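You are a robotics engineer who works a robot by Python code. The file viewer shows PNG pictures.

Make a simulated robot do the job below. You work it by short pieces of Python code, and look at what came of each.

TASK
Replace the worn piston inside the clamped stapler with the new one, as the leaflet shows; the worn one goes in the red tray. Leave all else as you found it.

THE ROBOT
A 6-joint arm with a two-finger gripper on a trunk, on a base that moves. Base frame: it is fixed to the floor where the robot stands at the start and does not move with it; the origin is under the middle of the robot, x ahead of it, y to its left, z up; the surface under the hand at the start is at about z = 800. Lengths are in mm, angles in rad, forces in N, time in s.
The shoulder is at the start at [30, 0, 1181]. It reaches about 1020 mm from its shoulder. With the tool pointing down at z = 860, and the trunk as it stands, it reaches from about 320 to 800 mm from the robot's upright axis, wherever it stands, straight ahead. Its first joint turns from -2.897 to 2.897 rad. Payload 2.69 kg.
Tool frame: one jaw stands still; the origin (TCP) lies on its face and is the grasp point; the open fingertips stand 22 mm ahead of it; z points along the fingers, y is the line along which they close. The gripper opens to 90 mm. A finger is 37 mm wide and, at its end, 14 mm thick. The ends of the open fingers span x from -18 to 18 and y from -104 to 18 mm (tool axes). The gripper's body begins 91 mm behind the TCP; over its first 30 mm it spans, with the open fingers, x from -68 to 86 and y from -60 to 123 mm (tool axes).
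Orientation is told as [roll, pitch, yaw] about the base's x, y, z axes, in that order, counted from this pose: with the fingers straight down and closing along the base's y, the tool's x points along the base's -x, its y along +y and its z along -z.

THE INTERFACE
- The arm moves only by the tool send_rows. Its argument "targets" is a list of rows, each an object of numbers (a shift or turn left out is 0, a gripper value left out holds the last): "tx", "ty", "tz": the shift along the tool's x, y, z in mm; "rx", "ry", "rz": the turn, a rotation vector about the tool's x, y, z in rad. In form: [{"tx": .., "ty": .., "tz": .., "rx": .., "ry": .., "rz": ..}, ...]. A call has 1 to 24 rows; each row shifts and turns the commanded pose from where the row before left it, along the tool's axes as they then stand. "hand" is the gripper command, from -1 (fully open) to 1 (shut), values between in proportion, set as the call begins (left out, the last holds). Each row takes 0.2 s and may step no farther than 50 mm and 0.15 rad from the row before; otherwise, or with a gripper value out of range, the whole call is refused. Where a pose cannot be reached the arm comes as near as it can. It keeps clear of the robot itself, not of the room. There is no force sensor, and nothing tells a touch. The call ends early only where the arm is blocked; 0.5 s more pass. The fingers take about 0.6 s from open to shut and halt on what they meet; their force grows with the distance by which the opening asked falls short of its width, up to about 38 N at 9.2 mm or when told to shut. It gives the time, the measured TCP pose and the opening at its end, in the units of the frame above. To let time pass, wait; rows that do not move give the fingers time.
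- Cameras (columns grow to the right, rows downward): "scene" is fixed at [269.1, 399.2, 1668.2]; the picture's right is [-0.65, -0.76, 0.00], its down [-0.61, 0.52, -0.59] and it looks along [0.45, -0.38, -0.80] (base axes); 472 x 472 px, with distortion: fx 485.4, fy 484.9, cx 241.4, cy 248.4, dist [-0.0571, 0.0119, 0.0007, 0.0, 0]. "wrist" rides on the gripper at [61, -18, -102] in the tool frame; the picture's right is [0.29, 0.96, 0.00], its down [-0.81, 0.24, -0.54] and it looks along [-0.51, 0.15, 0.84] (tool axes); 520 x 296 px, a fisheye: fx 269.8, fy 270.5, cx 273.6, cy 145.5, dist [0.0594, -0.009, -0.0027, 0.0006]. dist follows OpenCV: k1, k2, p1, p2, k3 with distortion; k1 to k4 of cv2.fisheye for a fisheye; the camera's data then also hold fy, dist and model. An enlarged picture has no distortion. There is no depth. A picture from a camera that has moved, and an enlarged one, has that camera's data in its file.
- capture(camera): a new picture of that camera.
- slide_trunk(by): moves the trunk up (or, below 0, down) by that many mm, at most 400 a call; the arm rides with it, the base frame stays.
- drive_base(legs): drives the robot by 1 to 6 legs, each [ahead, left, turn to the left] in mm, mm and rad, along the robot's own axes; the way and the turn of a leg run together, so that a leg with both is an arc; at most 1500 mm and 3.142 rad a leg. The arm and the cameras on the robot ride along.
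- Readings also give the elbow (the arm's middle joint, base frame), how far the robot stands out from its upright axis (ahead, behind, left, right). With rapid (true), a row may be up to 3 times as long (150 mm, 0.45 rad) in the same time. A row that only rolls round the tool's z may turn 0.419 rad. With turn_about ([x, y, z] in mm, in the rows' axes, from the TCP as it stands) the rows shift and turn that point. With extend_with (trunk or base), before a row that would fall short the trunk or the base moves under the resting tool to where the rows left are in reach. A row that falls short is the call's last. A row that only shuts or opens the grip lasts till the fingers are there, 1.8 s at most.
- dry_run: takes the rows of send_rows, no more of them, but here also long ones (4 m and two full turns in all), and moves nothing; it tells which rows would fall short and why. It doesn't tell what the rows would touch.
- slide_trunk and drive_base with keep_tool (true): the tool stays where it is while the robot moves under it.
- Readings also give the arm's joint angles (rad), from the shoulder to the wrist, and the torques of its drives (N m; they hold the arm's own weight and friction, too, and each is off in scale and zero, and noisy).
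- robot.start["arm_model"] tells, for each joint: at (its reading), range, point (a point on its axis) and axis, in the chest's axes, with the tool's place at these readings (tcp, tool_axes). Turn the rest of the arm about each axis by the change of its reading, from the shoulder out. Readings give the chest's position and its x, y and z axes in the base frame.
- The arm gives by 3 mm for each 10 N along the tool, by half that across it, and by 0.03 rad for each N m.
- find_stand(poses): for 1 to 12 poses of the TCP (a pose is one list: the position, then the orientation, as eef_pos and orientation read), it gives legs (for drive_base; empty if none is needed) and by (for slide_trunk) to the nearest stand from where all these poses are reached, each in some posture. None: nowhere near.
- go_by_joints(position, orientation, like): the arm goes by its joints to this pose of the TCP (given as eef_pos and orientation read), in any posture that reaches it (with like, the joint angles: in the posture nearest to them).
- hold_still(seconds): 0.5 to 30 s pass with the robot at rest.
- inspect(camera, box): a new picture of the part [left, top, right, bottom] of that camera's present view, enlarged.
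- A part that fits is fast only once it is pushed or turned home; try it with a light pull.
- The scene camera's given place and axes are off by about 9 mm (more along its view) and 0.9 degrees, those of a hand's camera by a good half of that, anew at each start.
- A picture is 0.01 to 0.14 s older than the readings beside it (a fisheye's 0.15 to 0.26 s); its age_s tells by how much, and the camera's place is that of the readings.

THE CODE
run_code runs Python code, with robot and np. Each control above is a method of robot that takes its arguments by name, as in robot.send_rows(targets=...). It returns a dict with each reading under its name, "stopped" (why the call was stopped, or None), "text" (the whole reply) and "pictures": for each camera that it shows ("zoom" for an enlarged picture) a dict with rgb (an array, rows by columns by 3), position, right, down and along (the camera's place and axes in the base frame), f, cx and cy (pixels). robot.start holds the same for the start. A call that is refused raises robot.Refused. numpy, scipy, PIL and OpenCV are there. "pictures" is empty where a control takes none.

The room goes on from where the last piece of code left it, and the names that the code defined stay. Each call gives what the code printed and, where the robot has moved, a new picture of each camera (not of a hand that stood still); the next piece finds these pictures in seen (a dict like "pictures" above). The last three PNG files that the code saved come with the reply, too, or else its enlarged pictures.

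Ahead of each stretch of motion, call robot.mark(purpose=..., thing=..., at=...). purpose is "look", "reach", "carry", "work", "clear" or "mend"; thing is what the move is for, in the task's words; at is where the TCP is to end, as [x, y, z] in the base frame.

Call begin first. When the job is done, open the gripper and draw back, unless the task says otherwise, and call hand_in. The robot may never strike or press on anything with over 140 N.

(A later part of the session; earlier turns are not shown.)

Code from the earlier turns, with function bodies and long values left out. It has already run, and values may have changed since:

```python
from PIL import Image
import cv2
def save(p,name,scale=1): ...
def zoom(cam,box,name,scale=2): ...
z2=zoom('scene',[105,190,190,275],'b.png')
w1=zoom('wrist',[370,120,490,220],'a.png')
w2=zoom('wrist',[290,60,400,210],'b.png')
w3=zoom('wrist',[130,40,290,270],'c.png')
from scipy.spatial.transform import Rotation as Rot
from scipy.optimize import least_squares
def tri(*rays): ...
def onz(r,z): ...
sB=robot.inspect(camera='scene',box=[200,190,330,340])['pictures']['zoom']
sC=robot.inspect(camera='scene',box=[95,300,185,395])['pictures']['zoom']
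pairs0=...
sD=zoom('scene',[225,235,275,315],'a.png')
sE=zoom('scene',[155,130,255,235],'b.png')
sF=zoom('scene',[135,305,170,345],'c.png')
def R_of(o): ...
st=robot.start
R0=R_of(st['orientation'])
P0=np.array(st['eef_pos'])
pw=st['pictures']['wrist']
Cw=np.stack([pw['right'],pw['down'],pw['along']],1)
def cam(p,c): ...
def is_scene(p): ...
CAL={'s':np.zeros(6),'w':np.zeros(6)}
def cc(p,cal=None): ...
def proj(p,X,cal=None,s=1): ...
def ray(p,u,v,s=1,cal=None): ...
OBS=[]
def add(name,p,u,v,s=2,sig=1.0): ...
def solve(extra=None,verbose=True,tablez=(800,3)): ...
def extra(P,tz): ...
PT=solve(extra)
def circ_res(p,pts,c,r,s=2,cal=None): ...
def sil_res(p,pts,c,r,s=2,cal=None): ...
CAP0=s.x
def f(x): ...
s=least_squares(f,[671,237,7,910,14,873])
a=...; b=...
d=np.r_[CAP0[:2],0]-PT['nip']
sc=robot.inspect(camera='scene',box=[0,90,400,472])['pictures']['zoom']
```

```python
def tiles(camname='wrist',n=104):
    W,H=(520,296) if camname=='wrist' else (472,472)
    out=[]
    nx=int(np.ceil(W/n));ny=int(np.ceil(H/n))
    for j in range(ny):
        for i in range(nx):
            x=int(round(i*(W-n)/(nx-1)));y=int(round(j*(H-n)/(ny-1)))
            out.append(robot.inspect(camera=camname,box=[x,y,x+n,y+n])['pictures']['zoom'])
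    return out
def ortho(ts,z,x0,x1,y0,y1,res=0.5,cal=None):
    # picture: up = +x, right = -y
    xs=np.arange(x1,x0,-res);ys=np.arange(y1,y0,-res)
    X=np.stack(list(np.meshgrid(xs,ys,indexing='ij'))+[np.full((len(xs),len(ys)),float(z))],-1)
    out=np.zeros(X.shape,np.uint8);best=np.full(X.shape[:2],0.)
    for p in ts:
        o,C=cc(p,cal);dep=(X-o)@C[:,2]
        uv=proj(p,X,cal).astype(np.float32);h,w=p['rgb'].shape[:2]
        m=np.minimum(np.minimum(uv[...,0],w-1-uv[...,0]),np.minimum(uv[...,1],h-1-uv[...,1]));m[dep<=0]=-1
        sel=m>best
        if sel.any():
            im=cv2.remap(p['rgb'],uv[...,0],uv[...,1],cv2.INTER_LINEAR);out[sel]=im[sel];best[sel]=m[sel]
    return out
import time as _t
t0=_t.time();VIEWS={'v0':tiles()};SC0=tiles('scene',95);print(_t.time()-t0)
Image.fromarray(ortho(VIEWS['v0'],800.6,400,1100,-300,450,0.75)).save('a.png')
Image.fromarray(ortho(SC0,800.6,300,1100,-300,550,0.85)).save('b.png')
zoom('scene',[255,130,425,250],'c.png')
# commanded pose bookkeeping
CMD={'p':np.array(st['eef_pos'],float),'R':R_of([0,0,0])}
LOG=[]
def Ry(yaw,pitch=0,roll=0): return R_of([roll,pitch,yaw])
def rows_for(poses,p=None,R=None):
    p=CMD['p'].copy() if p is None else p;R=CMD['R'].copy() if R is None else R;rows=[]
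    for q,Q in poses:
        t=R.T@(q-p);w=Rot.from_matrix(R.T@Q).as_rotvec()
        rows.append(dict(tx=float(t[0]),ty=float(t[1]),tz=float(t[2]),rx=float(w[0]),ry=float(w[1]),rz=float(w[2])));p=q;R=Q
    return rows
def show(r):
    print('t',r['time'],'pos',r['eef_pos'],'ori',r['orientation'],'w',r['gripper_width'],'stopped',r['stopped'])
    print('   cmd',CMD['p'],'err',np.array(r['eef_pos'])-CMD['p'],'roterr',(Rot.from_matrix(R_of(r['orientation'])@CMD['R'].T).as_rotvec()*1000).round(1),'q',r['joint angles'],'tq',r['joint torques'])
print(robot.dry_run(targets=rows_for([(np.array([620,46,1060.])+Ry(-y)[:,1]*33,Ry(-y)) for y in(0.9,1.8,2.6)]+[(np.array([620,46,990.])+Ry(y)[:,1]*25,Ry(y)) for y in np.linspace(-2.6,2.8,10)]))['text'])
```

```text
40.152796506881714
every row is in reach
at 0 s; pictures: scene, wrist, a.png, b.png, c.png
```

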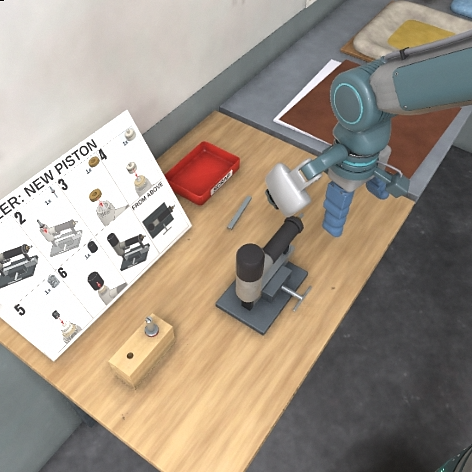

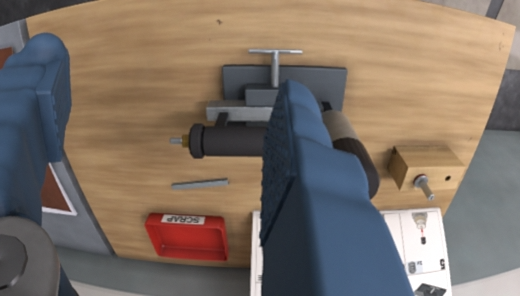

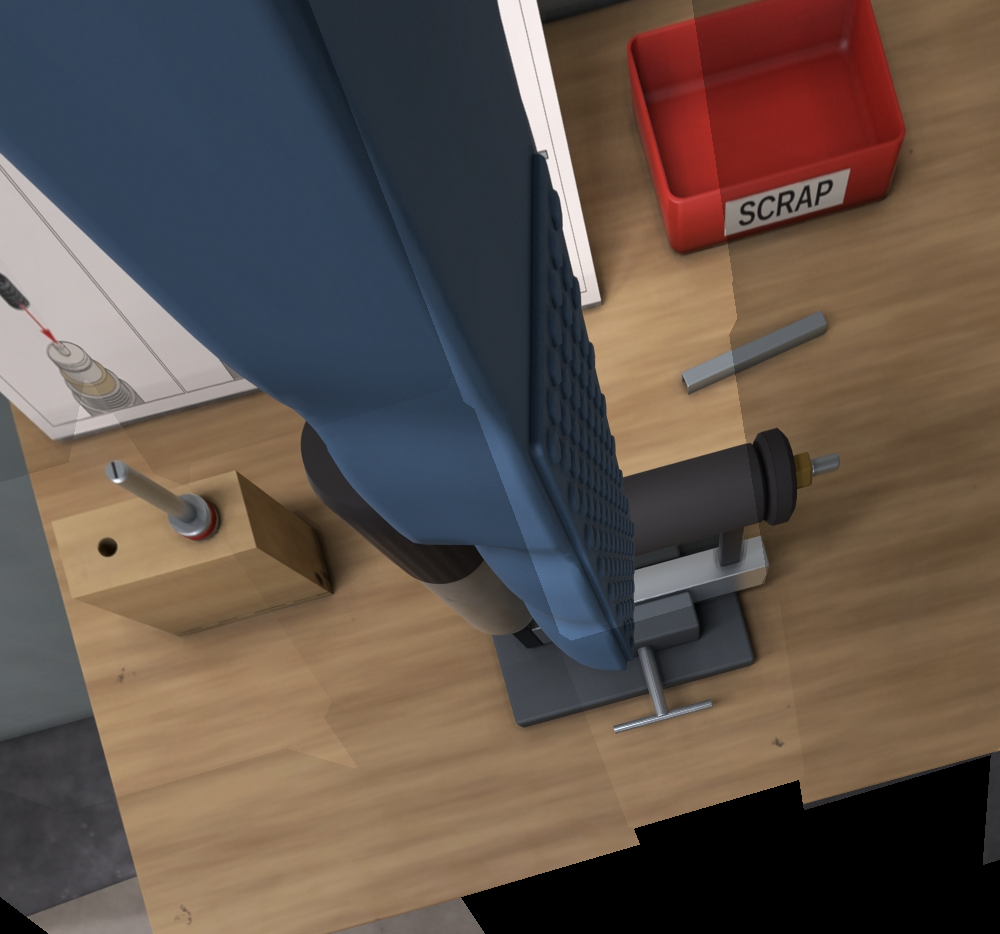

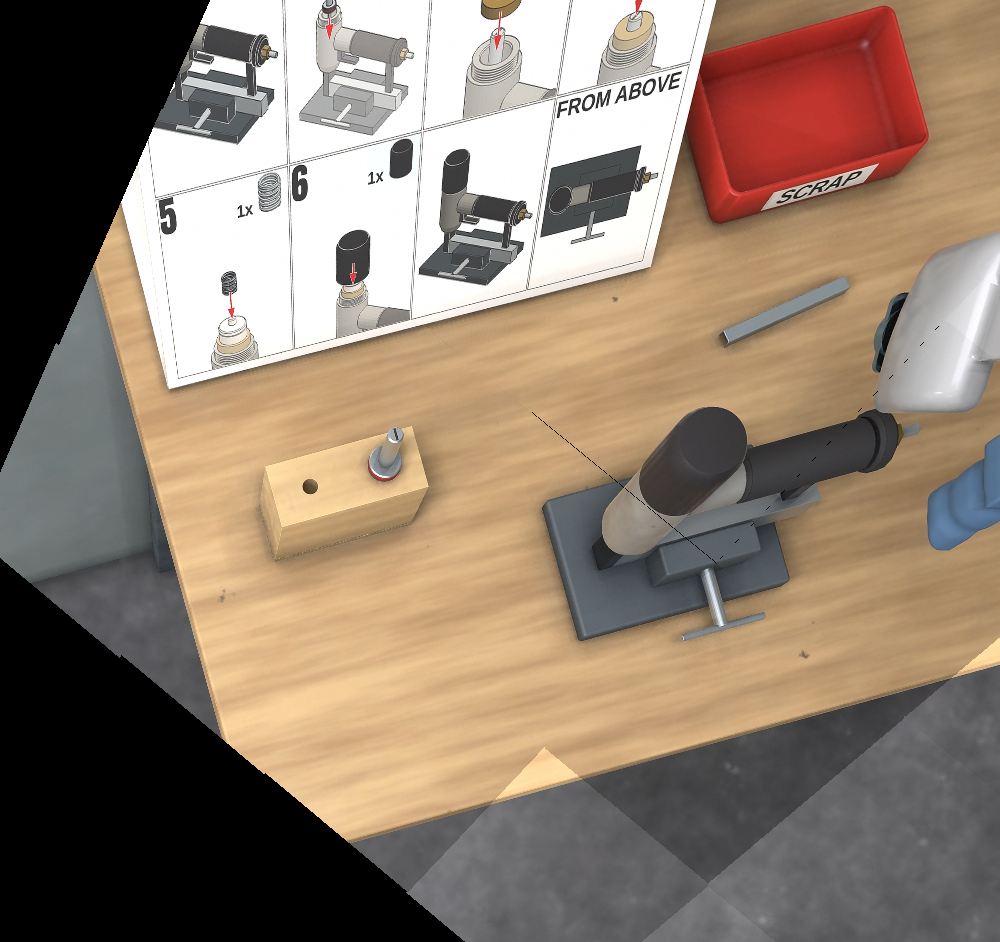

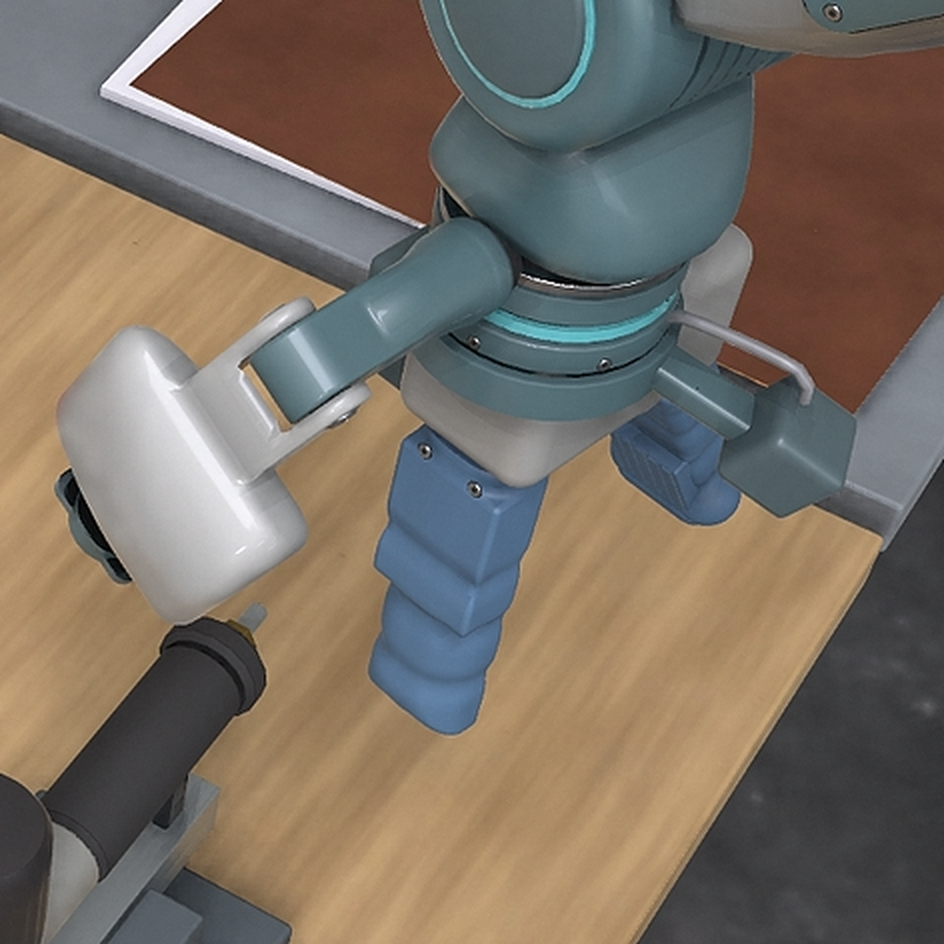

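```python
g1=zoom('wrist',[0,0,200,296],'a.png')
g2=zoom('scene',[315,165,395,245],'b.png')
g3=zoom('wrist',[230,60,350,200],'c.png')
def toolpt(p,r=None):
    r=r or st
    return np.array(r['eef_pos'])+np.asarray(p)@R_of(r['orientation']).T
for q in [(0,0,0),(0,0,22),(18,0,22),(-18,0,22),(18,14,22),(18,-90,22),(-18,-90,22),(18,-90,0),(-18,-90,0),(18,0,-20),(-18,0,-20)]:
    print(q,proj(g1,toolpt(q),s=2),proj(g2,toolpt(q),s=2),proj(g3,toolpt(q),s=2))
```

```text
(0, 0, 0) [1084.28  500.07] [222.38 644.62] [396.47 610.95]
(0, 0, 22) [1083.38  451.06] [194.67 745.57] [393.41 445.05]
(18, 0, 22) [1106.85  379.62] [288.11 822.7 ] [472.89 203.16]
(-18, 0, 22) [1062.94  513.28] [103.09 669.99] [324.21 655.68]
(18, 14, 22) [1167.03  396.8 ] [219.59 872.09] [676.61 261.33]
(18, -90, 22) [661.61 252.48] [706.27 521.31] [-1034.47  -227.25]
(-18, -90, 22) [676.76 419.37] [521.26 380.93] [-983.2   337.74]
(18, -90, 0) [576.16 273.39] [744.07 419.04] [-1323.76  -156.46]
(-18, -90, 0) [608.27 465.26] [554.4  277.66] [-1215.06   493.1 ]
(18, 0, -20) [1118.57  472.05] [346.81 627.27] [512.54 516.1 ]
(-18, 0, -20) [1057.96  634.43] [152.57 472.02] [ 307.35 1065.85]
at 0 s; pictures: a.png, b.png, c.png
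```

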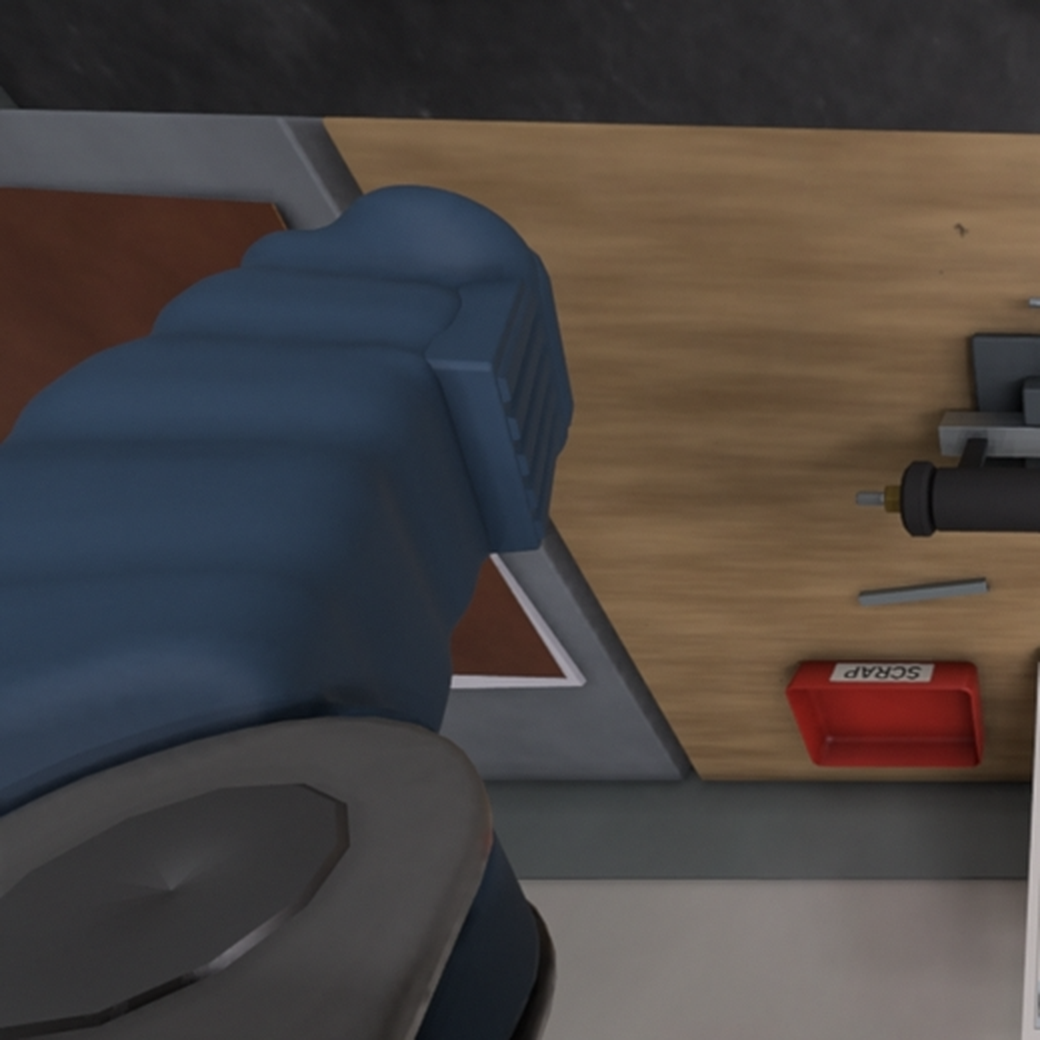

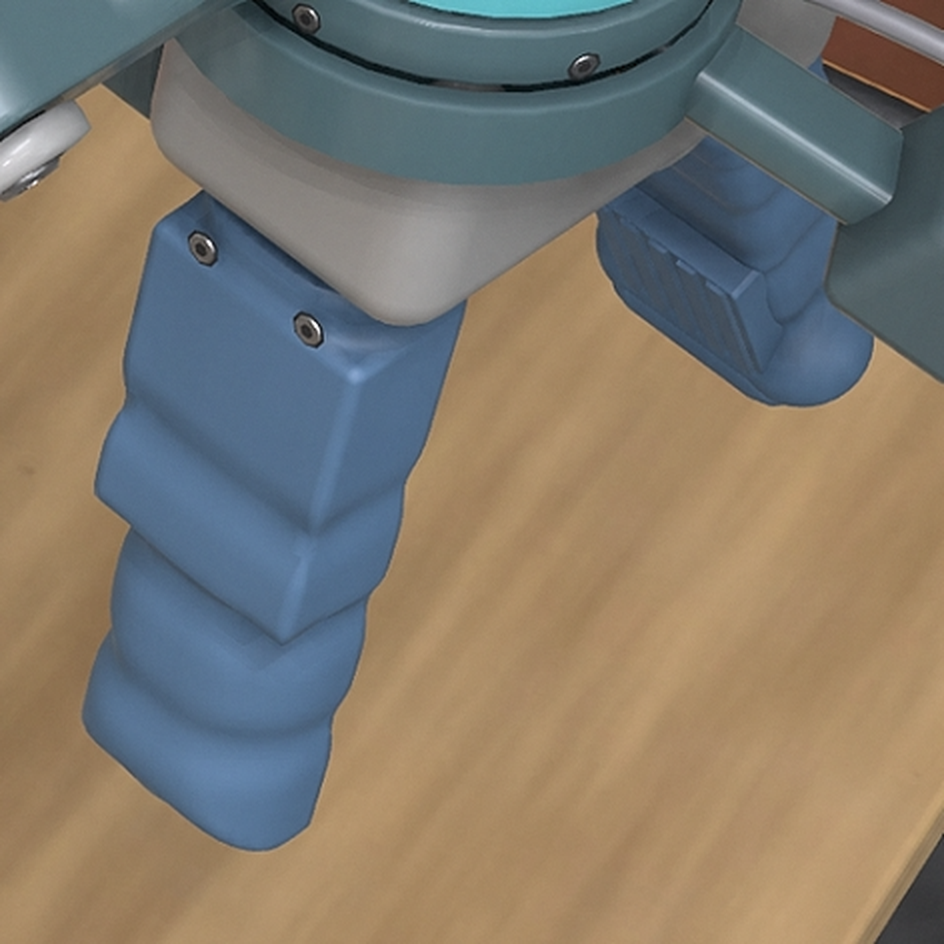

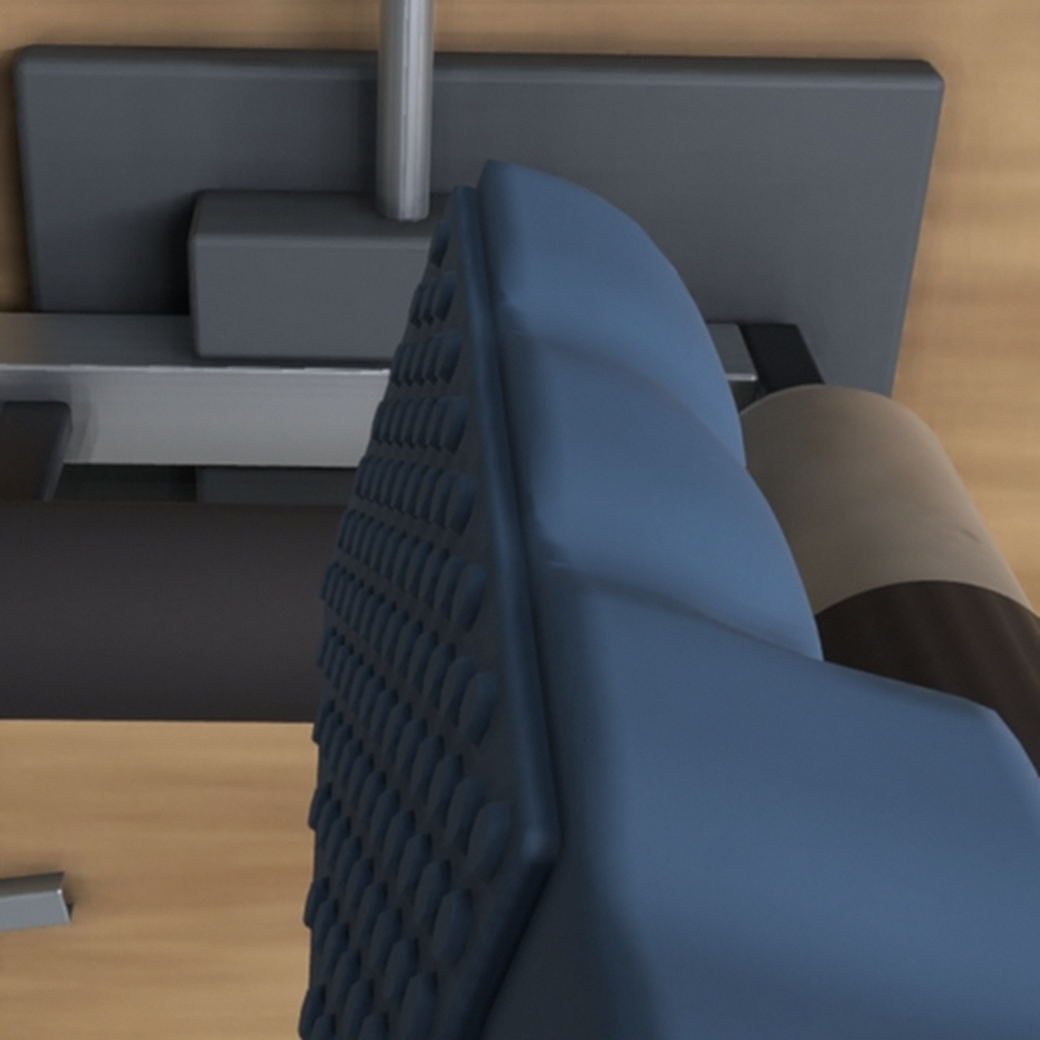

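```python
def totool(X,r=None):
    r=r or st
    return (np.asarray(X)-np.array(r['eef_pos']))@R_of(r['orientation'])
for a,b in [((493,364),(735,297)),((535,262),(763,372)),((535,548),(603,215)),((572,410),(615,285)),((428,358),(752,270))]:
    x,e=tri(ray(g1,*a,2),ray(g2,*b,2));print(totool(x),e)
x,e=tri(ray(g3,490,162,2),ray(g2,310,822,2));print(totool(x),e)
def ray_tool(p,u,v,s=2,r=None):
    r=r or st
    o,d=ray(p,u,v,s);return totool(o,r),d@R_of(r['orientation'])
def onplane(ry,ax,val):
    o,d=ry;return o+d*(val-o[ax])/d[ax]
for uv in [(460,186),(540,865),(490,162),(325,580)]:
    print(uv,onplane(ray_tool(g3,*uv),1,0),onplane(ray_tool(g3,*uv),0,18))
print('pivot',[onplane(ray_tool(g1,172,886),0,v) for v in (20,25,30)])
```

```text
[ 14.68 -81.02 -27.99] [0.2, 0.2]
[ 29.72 -69.31 -32.59] [1.3, 1.3]
[ -2.26 -69.79 -39.3 ] [1.1, 1.1]
[ -15.81 -104.48   10.81] [1.2, 1.2]
[ 10.16 -92.87 -22.74] [0.5, 0.5]
[21.49 -0.19 18.94] [0.3, 0.3]
(460, 186) [16.27  0.   30.15] [18.   -0.76 24.68]
(540, 865) [ 16.58   0.   -43.57] [ 18.    -0.63 -45.48]
(490, 162) [21.32  0.   20.55] [18.    1.67 31.61]
(325, 580) [-18.79   0.    34.31] [ 18.    -8.68 -29.89]
pivot [array([ 20.  , -47.64, -85.1 ]), array([ 25.  , -43.58, -86.78]), array([ 30.  , -39.51, -88.45])]
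at 0 s; pictures: none, as the robot has not moved
```

```python
LAST={'r':st}
def send(poses,hand=None,quiet=False,**kw):
    r=None
    for i in range(0,len(poses),24):
        ch=poses[i:i+24];a=dict(targets=rows_for(ch),**kw)
        if hand is not None:a['hand']=float(hand)
        r=robot.send_rows(**a)
        CMD['p']=np.array(ch[-1][0],float);CMD['R']=ch[-1][1].copy();LAST['r']=r
        LOG.append(({k:v for k,v in r.items() if k!='pictures'},CMD['p'].copy(),CMD['R'].copy()))
        if r['stopped']: print('STOPPED',r['text']);break
    if not quiet: show(r)
    return r
def H(w): return float(np.clip(1-w/45.,-1,1))
def ease(n,a=0.3):
    t=(np.arange(n)+0.5)/n;v=np.minimum(1,np.minimum(t,1-t)/a);s=np.cumsum(v);return s/s[-1]
def interp(p1,R1,n=None,p0=None,R0=None,v=35,w=0.14,a=0.25):
    p0=CMD['p'] if p0 is None else p0;R0=CMD['R'] if R0 is None else R0;p1=np.asarray(p1,float)
    rv=Rot.from_matrix(R0.T@R1).as_rotvec()
    if n is None:
        n=1
        while True:
            m=np.diff(np.r_[0,ease(n,a)]).max()
            if m*np.linalg.norm(p1-p0)<=v and m*np.linalg.norm(rv)<=w:break
            n+=1
    return [(p0+(p1-p0)*s,R0@Rot.from_rotvec(rv*s).as_matrix()) for s in ease(n,a)]
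AX=np.array([620.4,46.2])
robot.mark(purpose='reach',thing='stapler cap',at=[637,18,990])
R1=Ry(-1.3);p1=np.r_[595,10,1075]+R1[:,1]*15
r=send(interp(p1,R1),hand=H(76))
print(r['text'])
VIEWS['v1']=tiles();RD={'v0':st,'v1':r}
Image.fromarray(ortho(VIEWS['v1'],800.6,400,1100,-300,450,0.75)).save('a.png')
p=VIEWS['v1'][0];print(totool(p['position'],r))
```

```text
t 3.6 pos [607.9, 13.4, 1075.7] ori [0.002, 0.006, -1.298] w 75.7 stopped None
   cmd [ 609.45   14.01 1075.  ] err [-1.55 -0.61  0.7 ] roterr [ 6.3 -0.3  2. ] q [-0.021, 0.557, 0.0, 1.646, 0.005, 0.937, 1.314] tq [1.69, -23.75, -0.07, -9.98, -0.08, 0.02, 0.0]
time: 3.6
eef_pos: [607.9, 13.4, 1075.7]
orientation: [0.002, 0.006, -1.298]
gripper_width: 75.7
joint angles: [-0.021, 0.557, 0.0, 1.646, 0.005, 0.937, 1.314]
joint torques: [1.69, -23.75, -0.07, -9.98, -0.08, 0.02, 0.0]
elbow: [279.9, 4.1, 1504.6]
joints allow a turn about the tool's z of: [1.571, -4.189]
trunk travel left (down, up): [-250.0, 290.0]
robot x, y, heading: [1.5, -0.7, 0.003]
stands out: [748.0, 270.0, 270.0, 270.0]
chest position: [3.4, -0.0, 1182.0]
chest axes: [[1.0, 0.0, -0.0032], [0.0, 1.0, -0.0001], [0.0032, 0.0001, 1.0]]
[  62.14  -17.78 -102.36]
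at 4 s; pictures: scene, wrist, a.png
```

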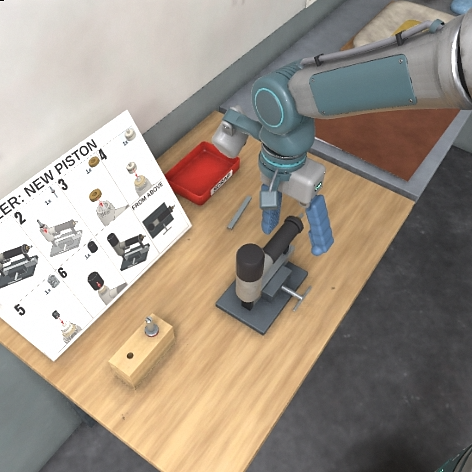

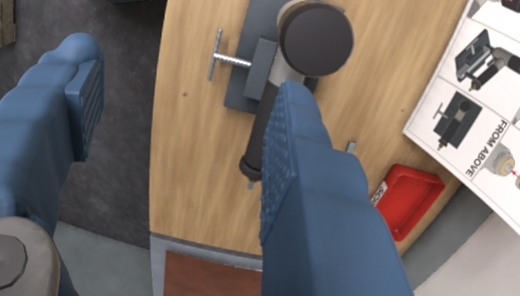

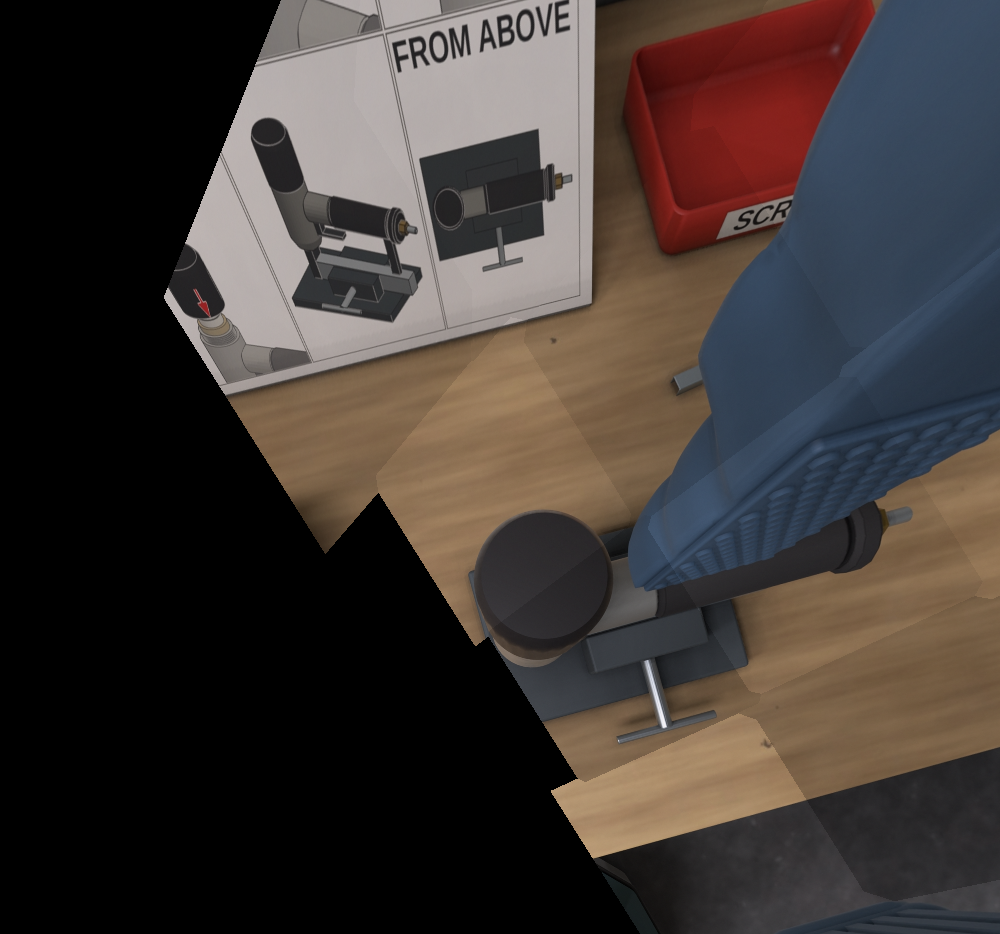

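```python
v1a=zoom('wrist',[265,0,365,100],'a.png')
v1b=zoom('wrist',[165,10,305,200],'b.png')
v1c=zoom('wrist',[330,90,470,250],'c.png')
v1g=robot.inspect(camera='wrist',box=[0,0,150,200])['pictures']['zoom']
s1g=robot.inspect(camera='scene',box=[255,175,345,265])['pictures']['zoom']
def Cm(p): return np.stack([p['right'],p['down'],p['along']],1)
for k in ('v0','v1'):
    print((R_of(RD[k]['orientation']).T@Cm(VIEWS[k][0])).T.round(4).tolist())
```

```text
[[0.2889, 0.9574, -0.0026], [-0.809, 0.2426, -0.5355], [-0.512, 0.1568, 0.8445]]
[[0.2893, 0.9572, 0.0007], [-0.8077, 0.2445, -0.5366], [-0.5138, 0.1547, 0.8438]]
at 4 s; pictures: a.png, b.png, c.png
```

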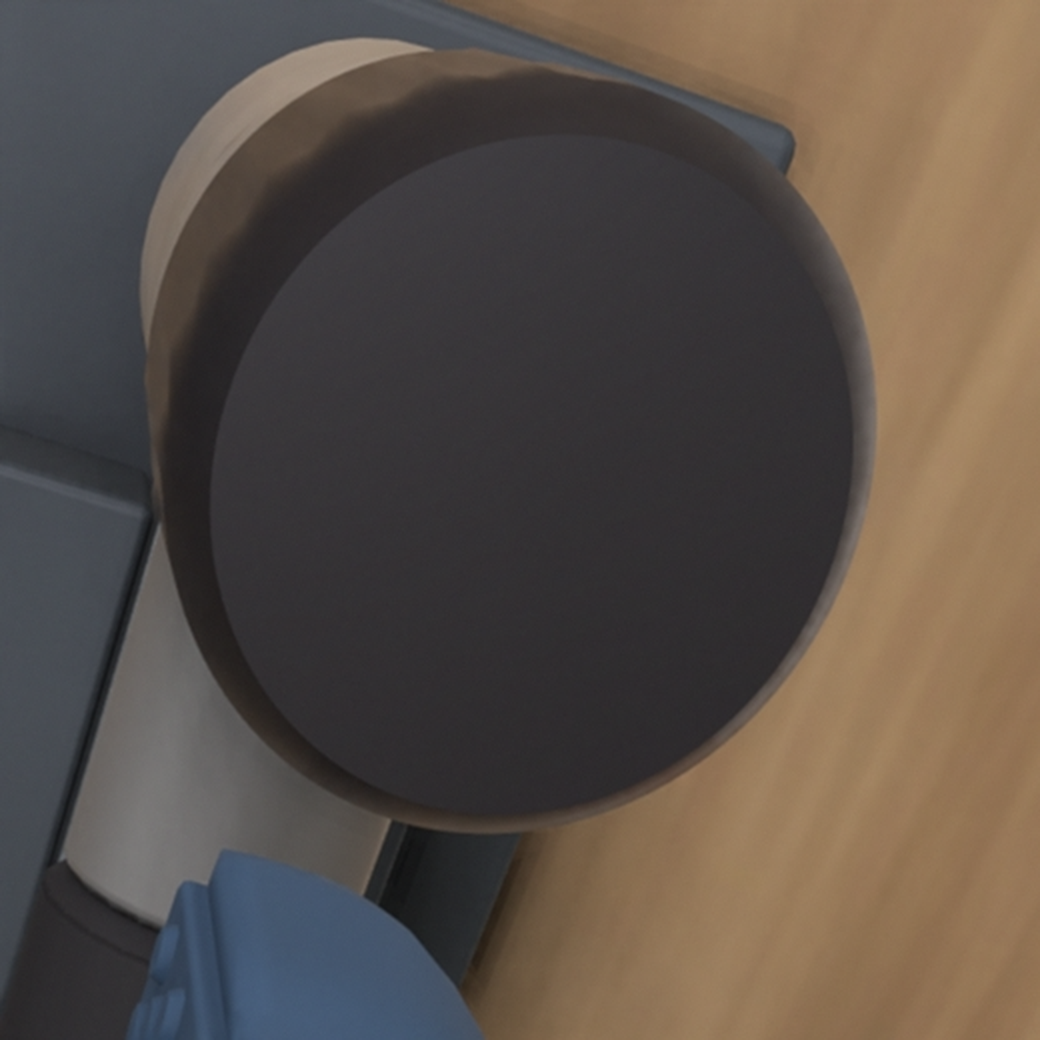

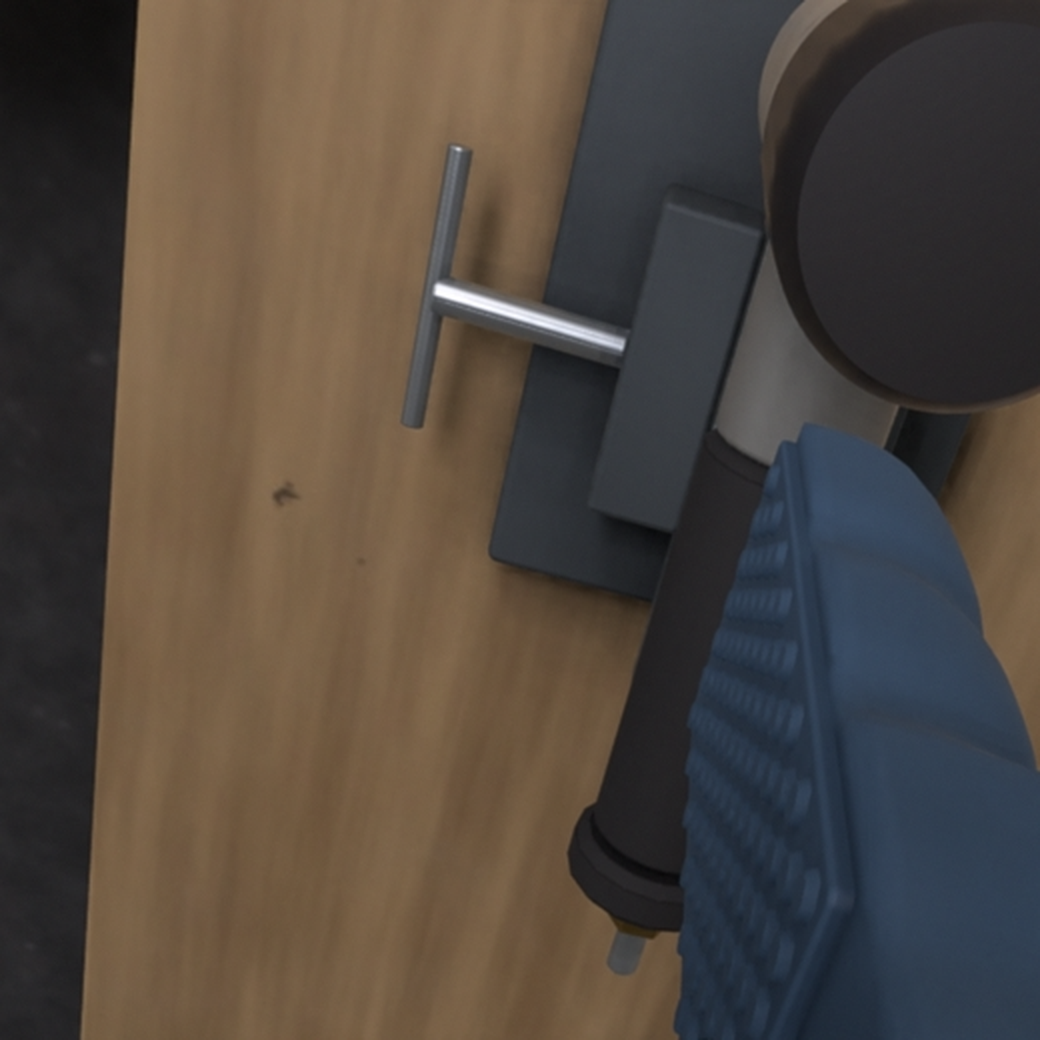

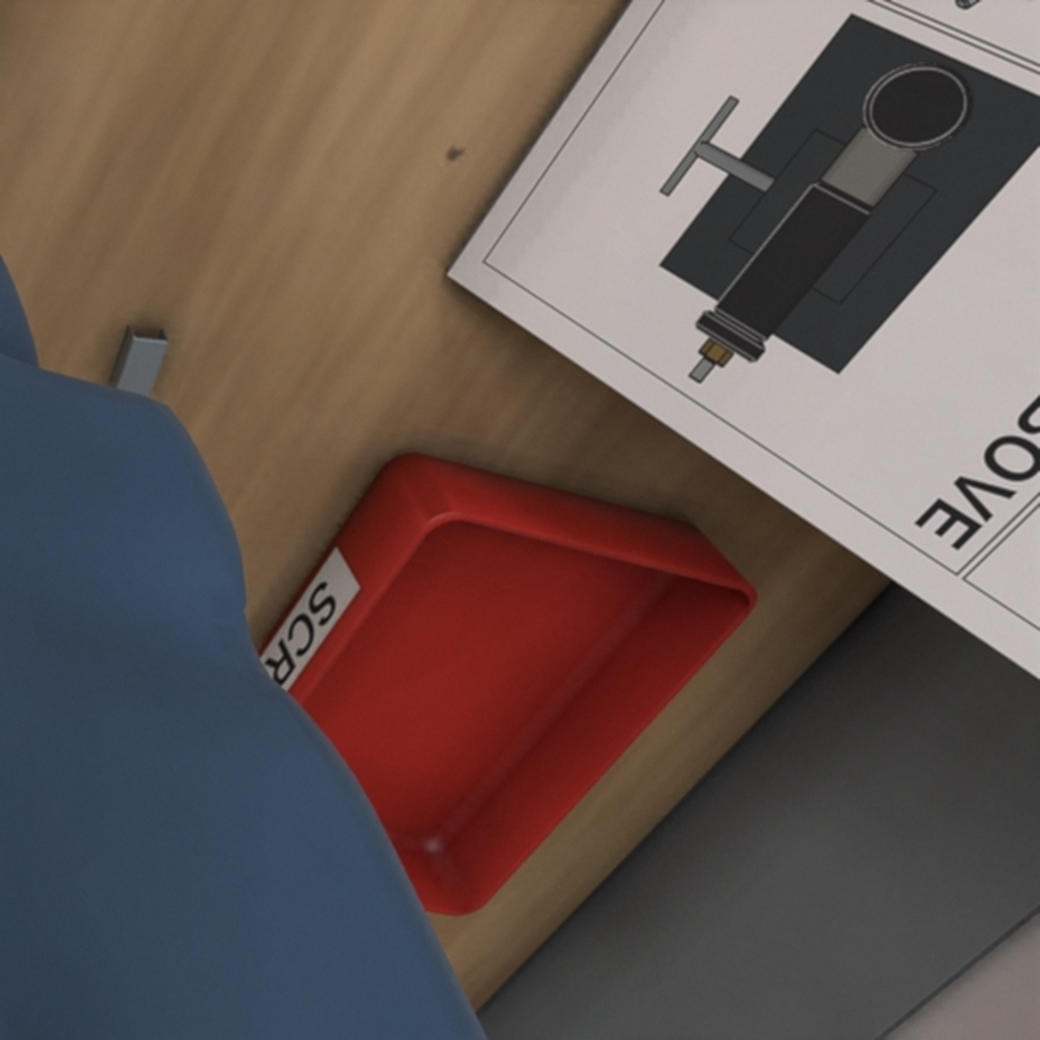

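```python
add('T2',v1b,459,149,sig=2);add('T1',v1b,412,426,sig=2);add('plate1',v1b,493,552,sig=2.5)
add('knot1',v1b,286,493,sig=1.5);add('knot1',g1,961,230,sig=1);add('knot1',sB,449,308,s=1,sig=1.5)
add('knot3',v1b,360,561);add('knot3',w3,548,31)
add('leaf1',v1c,448,273);add('lab3',v1c,337,548);add('lab2',v1c,360,586)
for n,a,b in [('L1',(657,135),(838,374)),('L2',(767,323),(660,265)),('L3',(531,543),(852,14)),('L4',(927,402),(484,262))]:
    add(n,z2,*a,sig=.7);add(n,v1c,*b,sig=.7)
def strip(p): return {k:x for k,x in p.items() if k!='rgb'}
CIRC=[('captop',strip(v1a),[(211,505),(560,134),(854,440),(490,815),(320,242),(770,212),(770,680),(290,722)],0.08),
      ('captop',strip(sD),[(329,222),(478,339),(626,215),(478,99),(380,312),(580,304)],0.5)]
def solve(extra=None,verbose=True,tablez=(800,3),show_pts=True):
    names=sorted({o[0] for o in OBS if sum(q[0]==o[0] for q in OBS)>1});obs=[o for o in OBS if o[0] in names]
    X0=np.array([tri(*[ray(o[1],*o[2]) for o in obs if o[0]==n])[0] for n in names])
    cn=sorted({c[0] for c in CIRC});nc=len(cn)
    def un(x): return {'s':x[:6],'w':x[6:12]},dict(zip(cn,x[13:13+4*nc].reshape(-1,4))),dict(zip(names,x[13+4*nc:].reshape(-1,3)))
    def f(x):
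        cal,Cc,P=un(x)
        r=[(proj(p,P[n],cal)-uv)/sg for n,p,uv,sg in obs]
        r+=[circ_res(p,pts,Cc[n][:3],Cc[n][3],cal=cal)/sg for n,p,pts,sg in CIRC]
        r.append(x[:3]/0.011);r.append(x[3:6]/np.array([6,6,10]));r.append(x[6:9]/0.006);r.append(x[9:12]/np.array([3,3,5]))
        r.append([(x[12]-tablez[0])/tablez[1]])
        if extra: r.append(extra(P,x[12]))
        return np.concatenate(r)
    s=least_squares(f,np.r_[CAL['s'],CAL['w'],800,np.concatenate([CI[n] for n in cn]),X0.ravel()],x_scale='jac',loss='soft_l1',f_scale=1.5)
    x=s.x;cal,Cc,P=un(x);CAL.update(cal);CI.update(Cc)
    sd=np.sqrt(np.diag(np.linalg.pinv(s.jac.T@s.jac)))
    print('scene',x[:3]*57.3,x[3:6],'wrist',x[6:9]*57.3,x[9:12],'+-',sd[6:9]*57.3,sd[9:12],'table',x[12],sd[12],'cost',s.cost);print(Cc,sd[13:13+4*nc])
    if show_pts:
        for n in names: print(n,P[n],[ (proj(p,P[n])-uv).round(1).tolist() for m,p,uv,sg in obs if m==n])
    for n,p,pts,sg in CIRC: print(n,circ_res(p,pts,Cc[n][:3],Cc[n][3]))
    return P
CI={'captop':np.array([620,46,998,22.])}
def extra2(P,tz): return np.r_[extra(P,tz),[(P[k][2]-tz)/0.2 for k in P if k.startswith('knot')]]
PT=solve(extra2)
```

```text
scene [ 0.52  0.93 -0.79] [ 7.44 -0.85 -8.99] wrist [-0.03  0.31  0.41] [ 2.56  3.66 12.29] +- [0.16 0.21 0.33] [1.15 1.81 4.47] table 799.7497520646588 2.813706412782345 cost 18.98228078668725
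{'captop': array([624.79,  50.57, 997.46,  22.04])} [1.05 1.54 3.38 0.32]
L1 [913.3   47.31 882.98] [[0.0, -0.0], [-0.0, -0.0]]
L2 [889.72  41.71 842.57] [[0.0, 0.1], [0.1, 0.1]]
L3 [872.47 110.7  842.4 ] [[0.1, 0.2], [0.1, 0.2]]
L4 [877.22  13.46 808.01] [[-0.1, -0.6], [-0.4, -0.7]]
T1 [572.04 -77.89 827.56] [[0.3, -0.4], [-0.5, 0.6], [-0.1, -0.5]]
T2 [553.14 -11.25 827.59] [[-1.5, -0.2], [-1.0, -0.3], [-0.4, -0.2]]
blk1 [659.74 205.65 864.6 ] [[0.3, 0.1], [0.0, 0.5]]
blk2 [706.74 218.85 864.6 ] [[-0.2, -0.4], [0.2, -0.6]]
blk3 [627.63 320.53 864.58] [[-0.1, 0.0], [0.2, 0.1]]
blk4 [675.19 334.42 864.65] [[-0.2, 0.3], [-0.6, -0.3]]
blkb1 [659.76 205.51 799.78] [[-0.5, 0.3], [0.3, -0.2]]
blkb3 [627.68 320.86 799.63] [[1.3, -1.1], [0.5, -0.4]]
hole [659.66 298.95 864.58] [[0.2, 0.0], [0.2, 0.3]]
knot1 [ 548.75 -127.45  799.74] [[-0.5, 0.4], [0.5, 0.5], [0.2, -0.0]]
knot3 [ 575.84 -135.63  799.75] [[-0.0, 0.2], [0.2, -0.1]]
lab1 [ 944.02 -173.66  826.78] [[0.0, -0.3], [0.3, -0.3]]
lab2 [920.35 -86.51 826.78] [[0.3, 1.0], [-0.5, -0.1], [0.8, 0.6]]
lab3 [921.83 -87.48 805.42] [[0.2, -0.1], [-0.1, -0.1], [0.2, -0.2]]
lab4 [ 946.02 -174.37  804.53] [[0.0, -0.1], [0.1, -0.1]]
leaf1 [877.16   3.86 801.32] [[-0.4, 0.4], [-0.1, -0.2], [-0.2, 0.4]]
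nip [ 677.06 -142.4   915.11] [[-0.2, -0.9], [0.4, -0.7]]
plate1 [ 606.72 -107.22  811.59] [[-0.4, -0.6], [1.3, 0.8], [-1.7, 0.7]]
plate2 [560.37  62.27 811.8 ] [[-0.3, 1.4], [-0.8, 0.2]]
ptop [675.63 241.04 910.02] [[-0.0, -0.0], [0.0, -0.0]]
strip [815.28 -58.73 801.73] [[0.2, 1.1], [-0.6, 1.2]]
captop [-0.   -0.04 -0.1   0.01 -0.02  0.3   0.    0.01]
captop [-0.28 -0.01  0.14 -0.01  0.45 -0.43]
at 4 s; pictures: none, as the robot has not moved
```

```python
AX=CI['captop'][:2].copy()
R1=Ry(-2.75);p1=np.r_[AX,1045]+R1[:,1]*34
r=send(interp(p1,R1),hand=H(70))
RD['v2']=r
v2a=zoom('wrist',[150,10,310,170],'a.png')
v2b=zoom('wrist',[0,0,200,296],'b.png')
v2c=zoom('wrist',[300,0,520,296],'c.png')
print(totool(v2a['position'],r),(R_of(r['orientation']).T@Cm(v2a)).T.round(4).tolist())
```

```text
t 6.8 pos [636.9, 20.9, 1046.3] ori [-0.002, -0.004, -2.751] w 69.7 stopped None
   cmd [ 637.77   19.14 1045.  ] err [-0.87  1.76  1.3 ] roterr [ 0.3  4.5 -1. ] q [-0.033, 0.658, 0.0, 1.553, 0.0, 0.932, 2.784] tq [1.14, -25.25, -0.13, -10.38, -0.12, 0.21, 0.01]
[  60.72  -18.4  -102.71] [[0.2895, 0.9571, -0.0008], [-0.8088, 0.2443, -0.5349], [-0.5118, 0.1556, 0.8449]]
at 7 s; pictures: scene, wrist, a.png, b.png, c.png
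```

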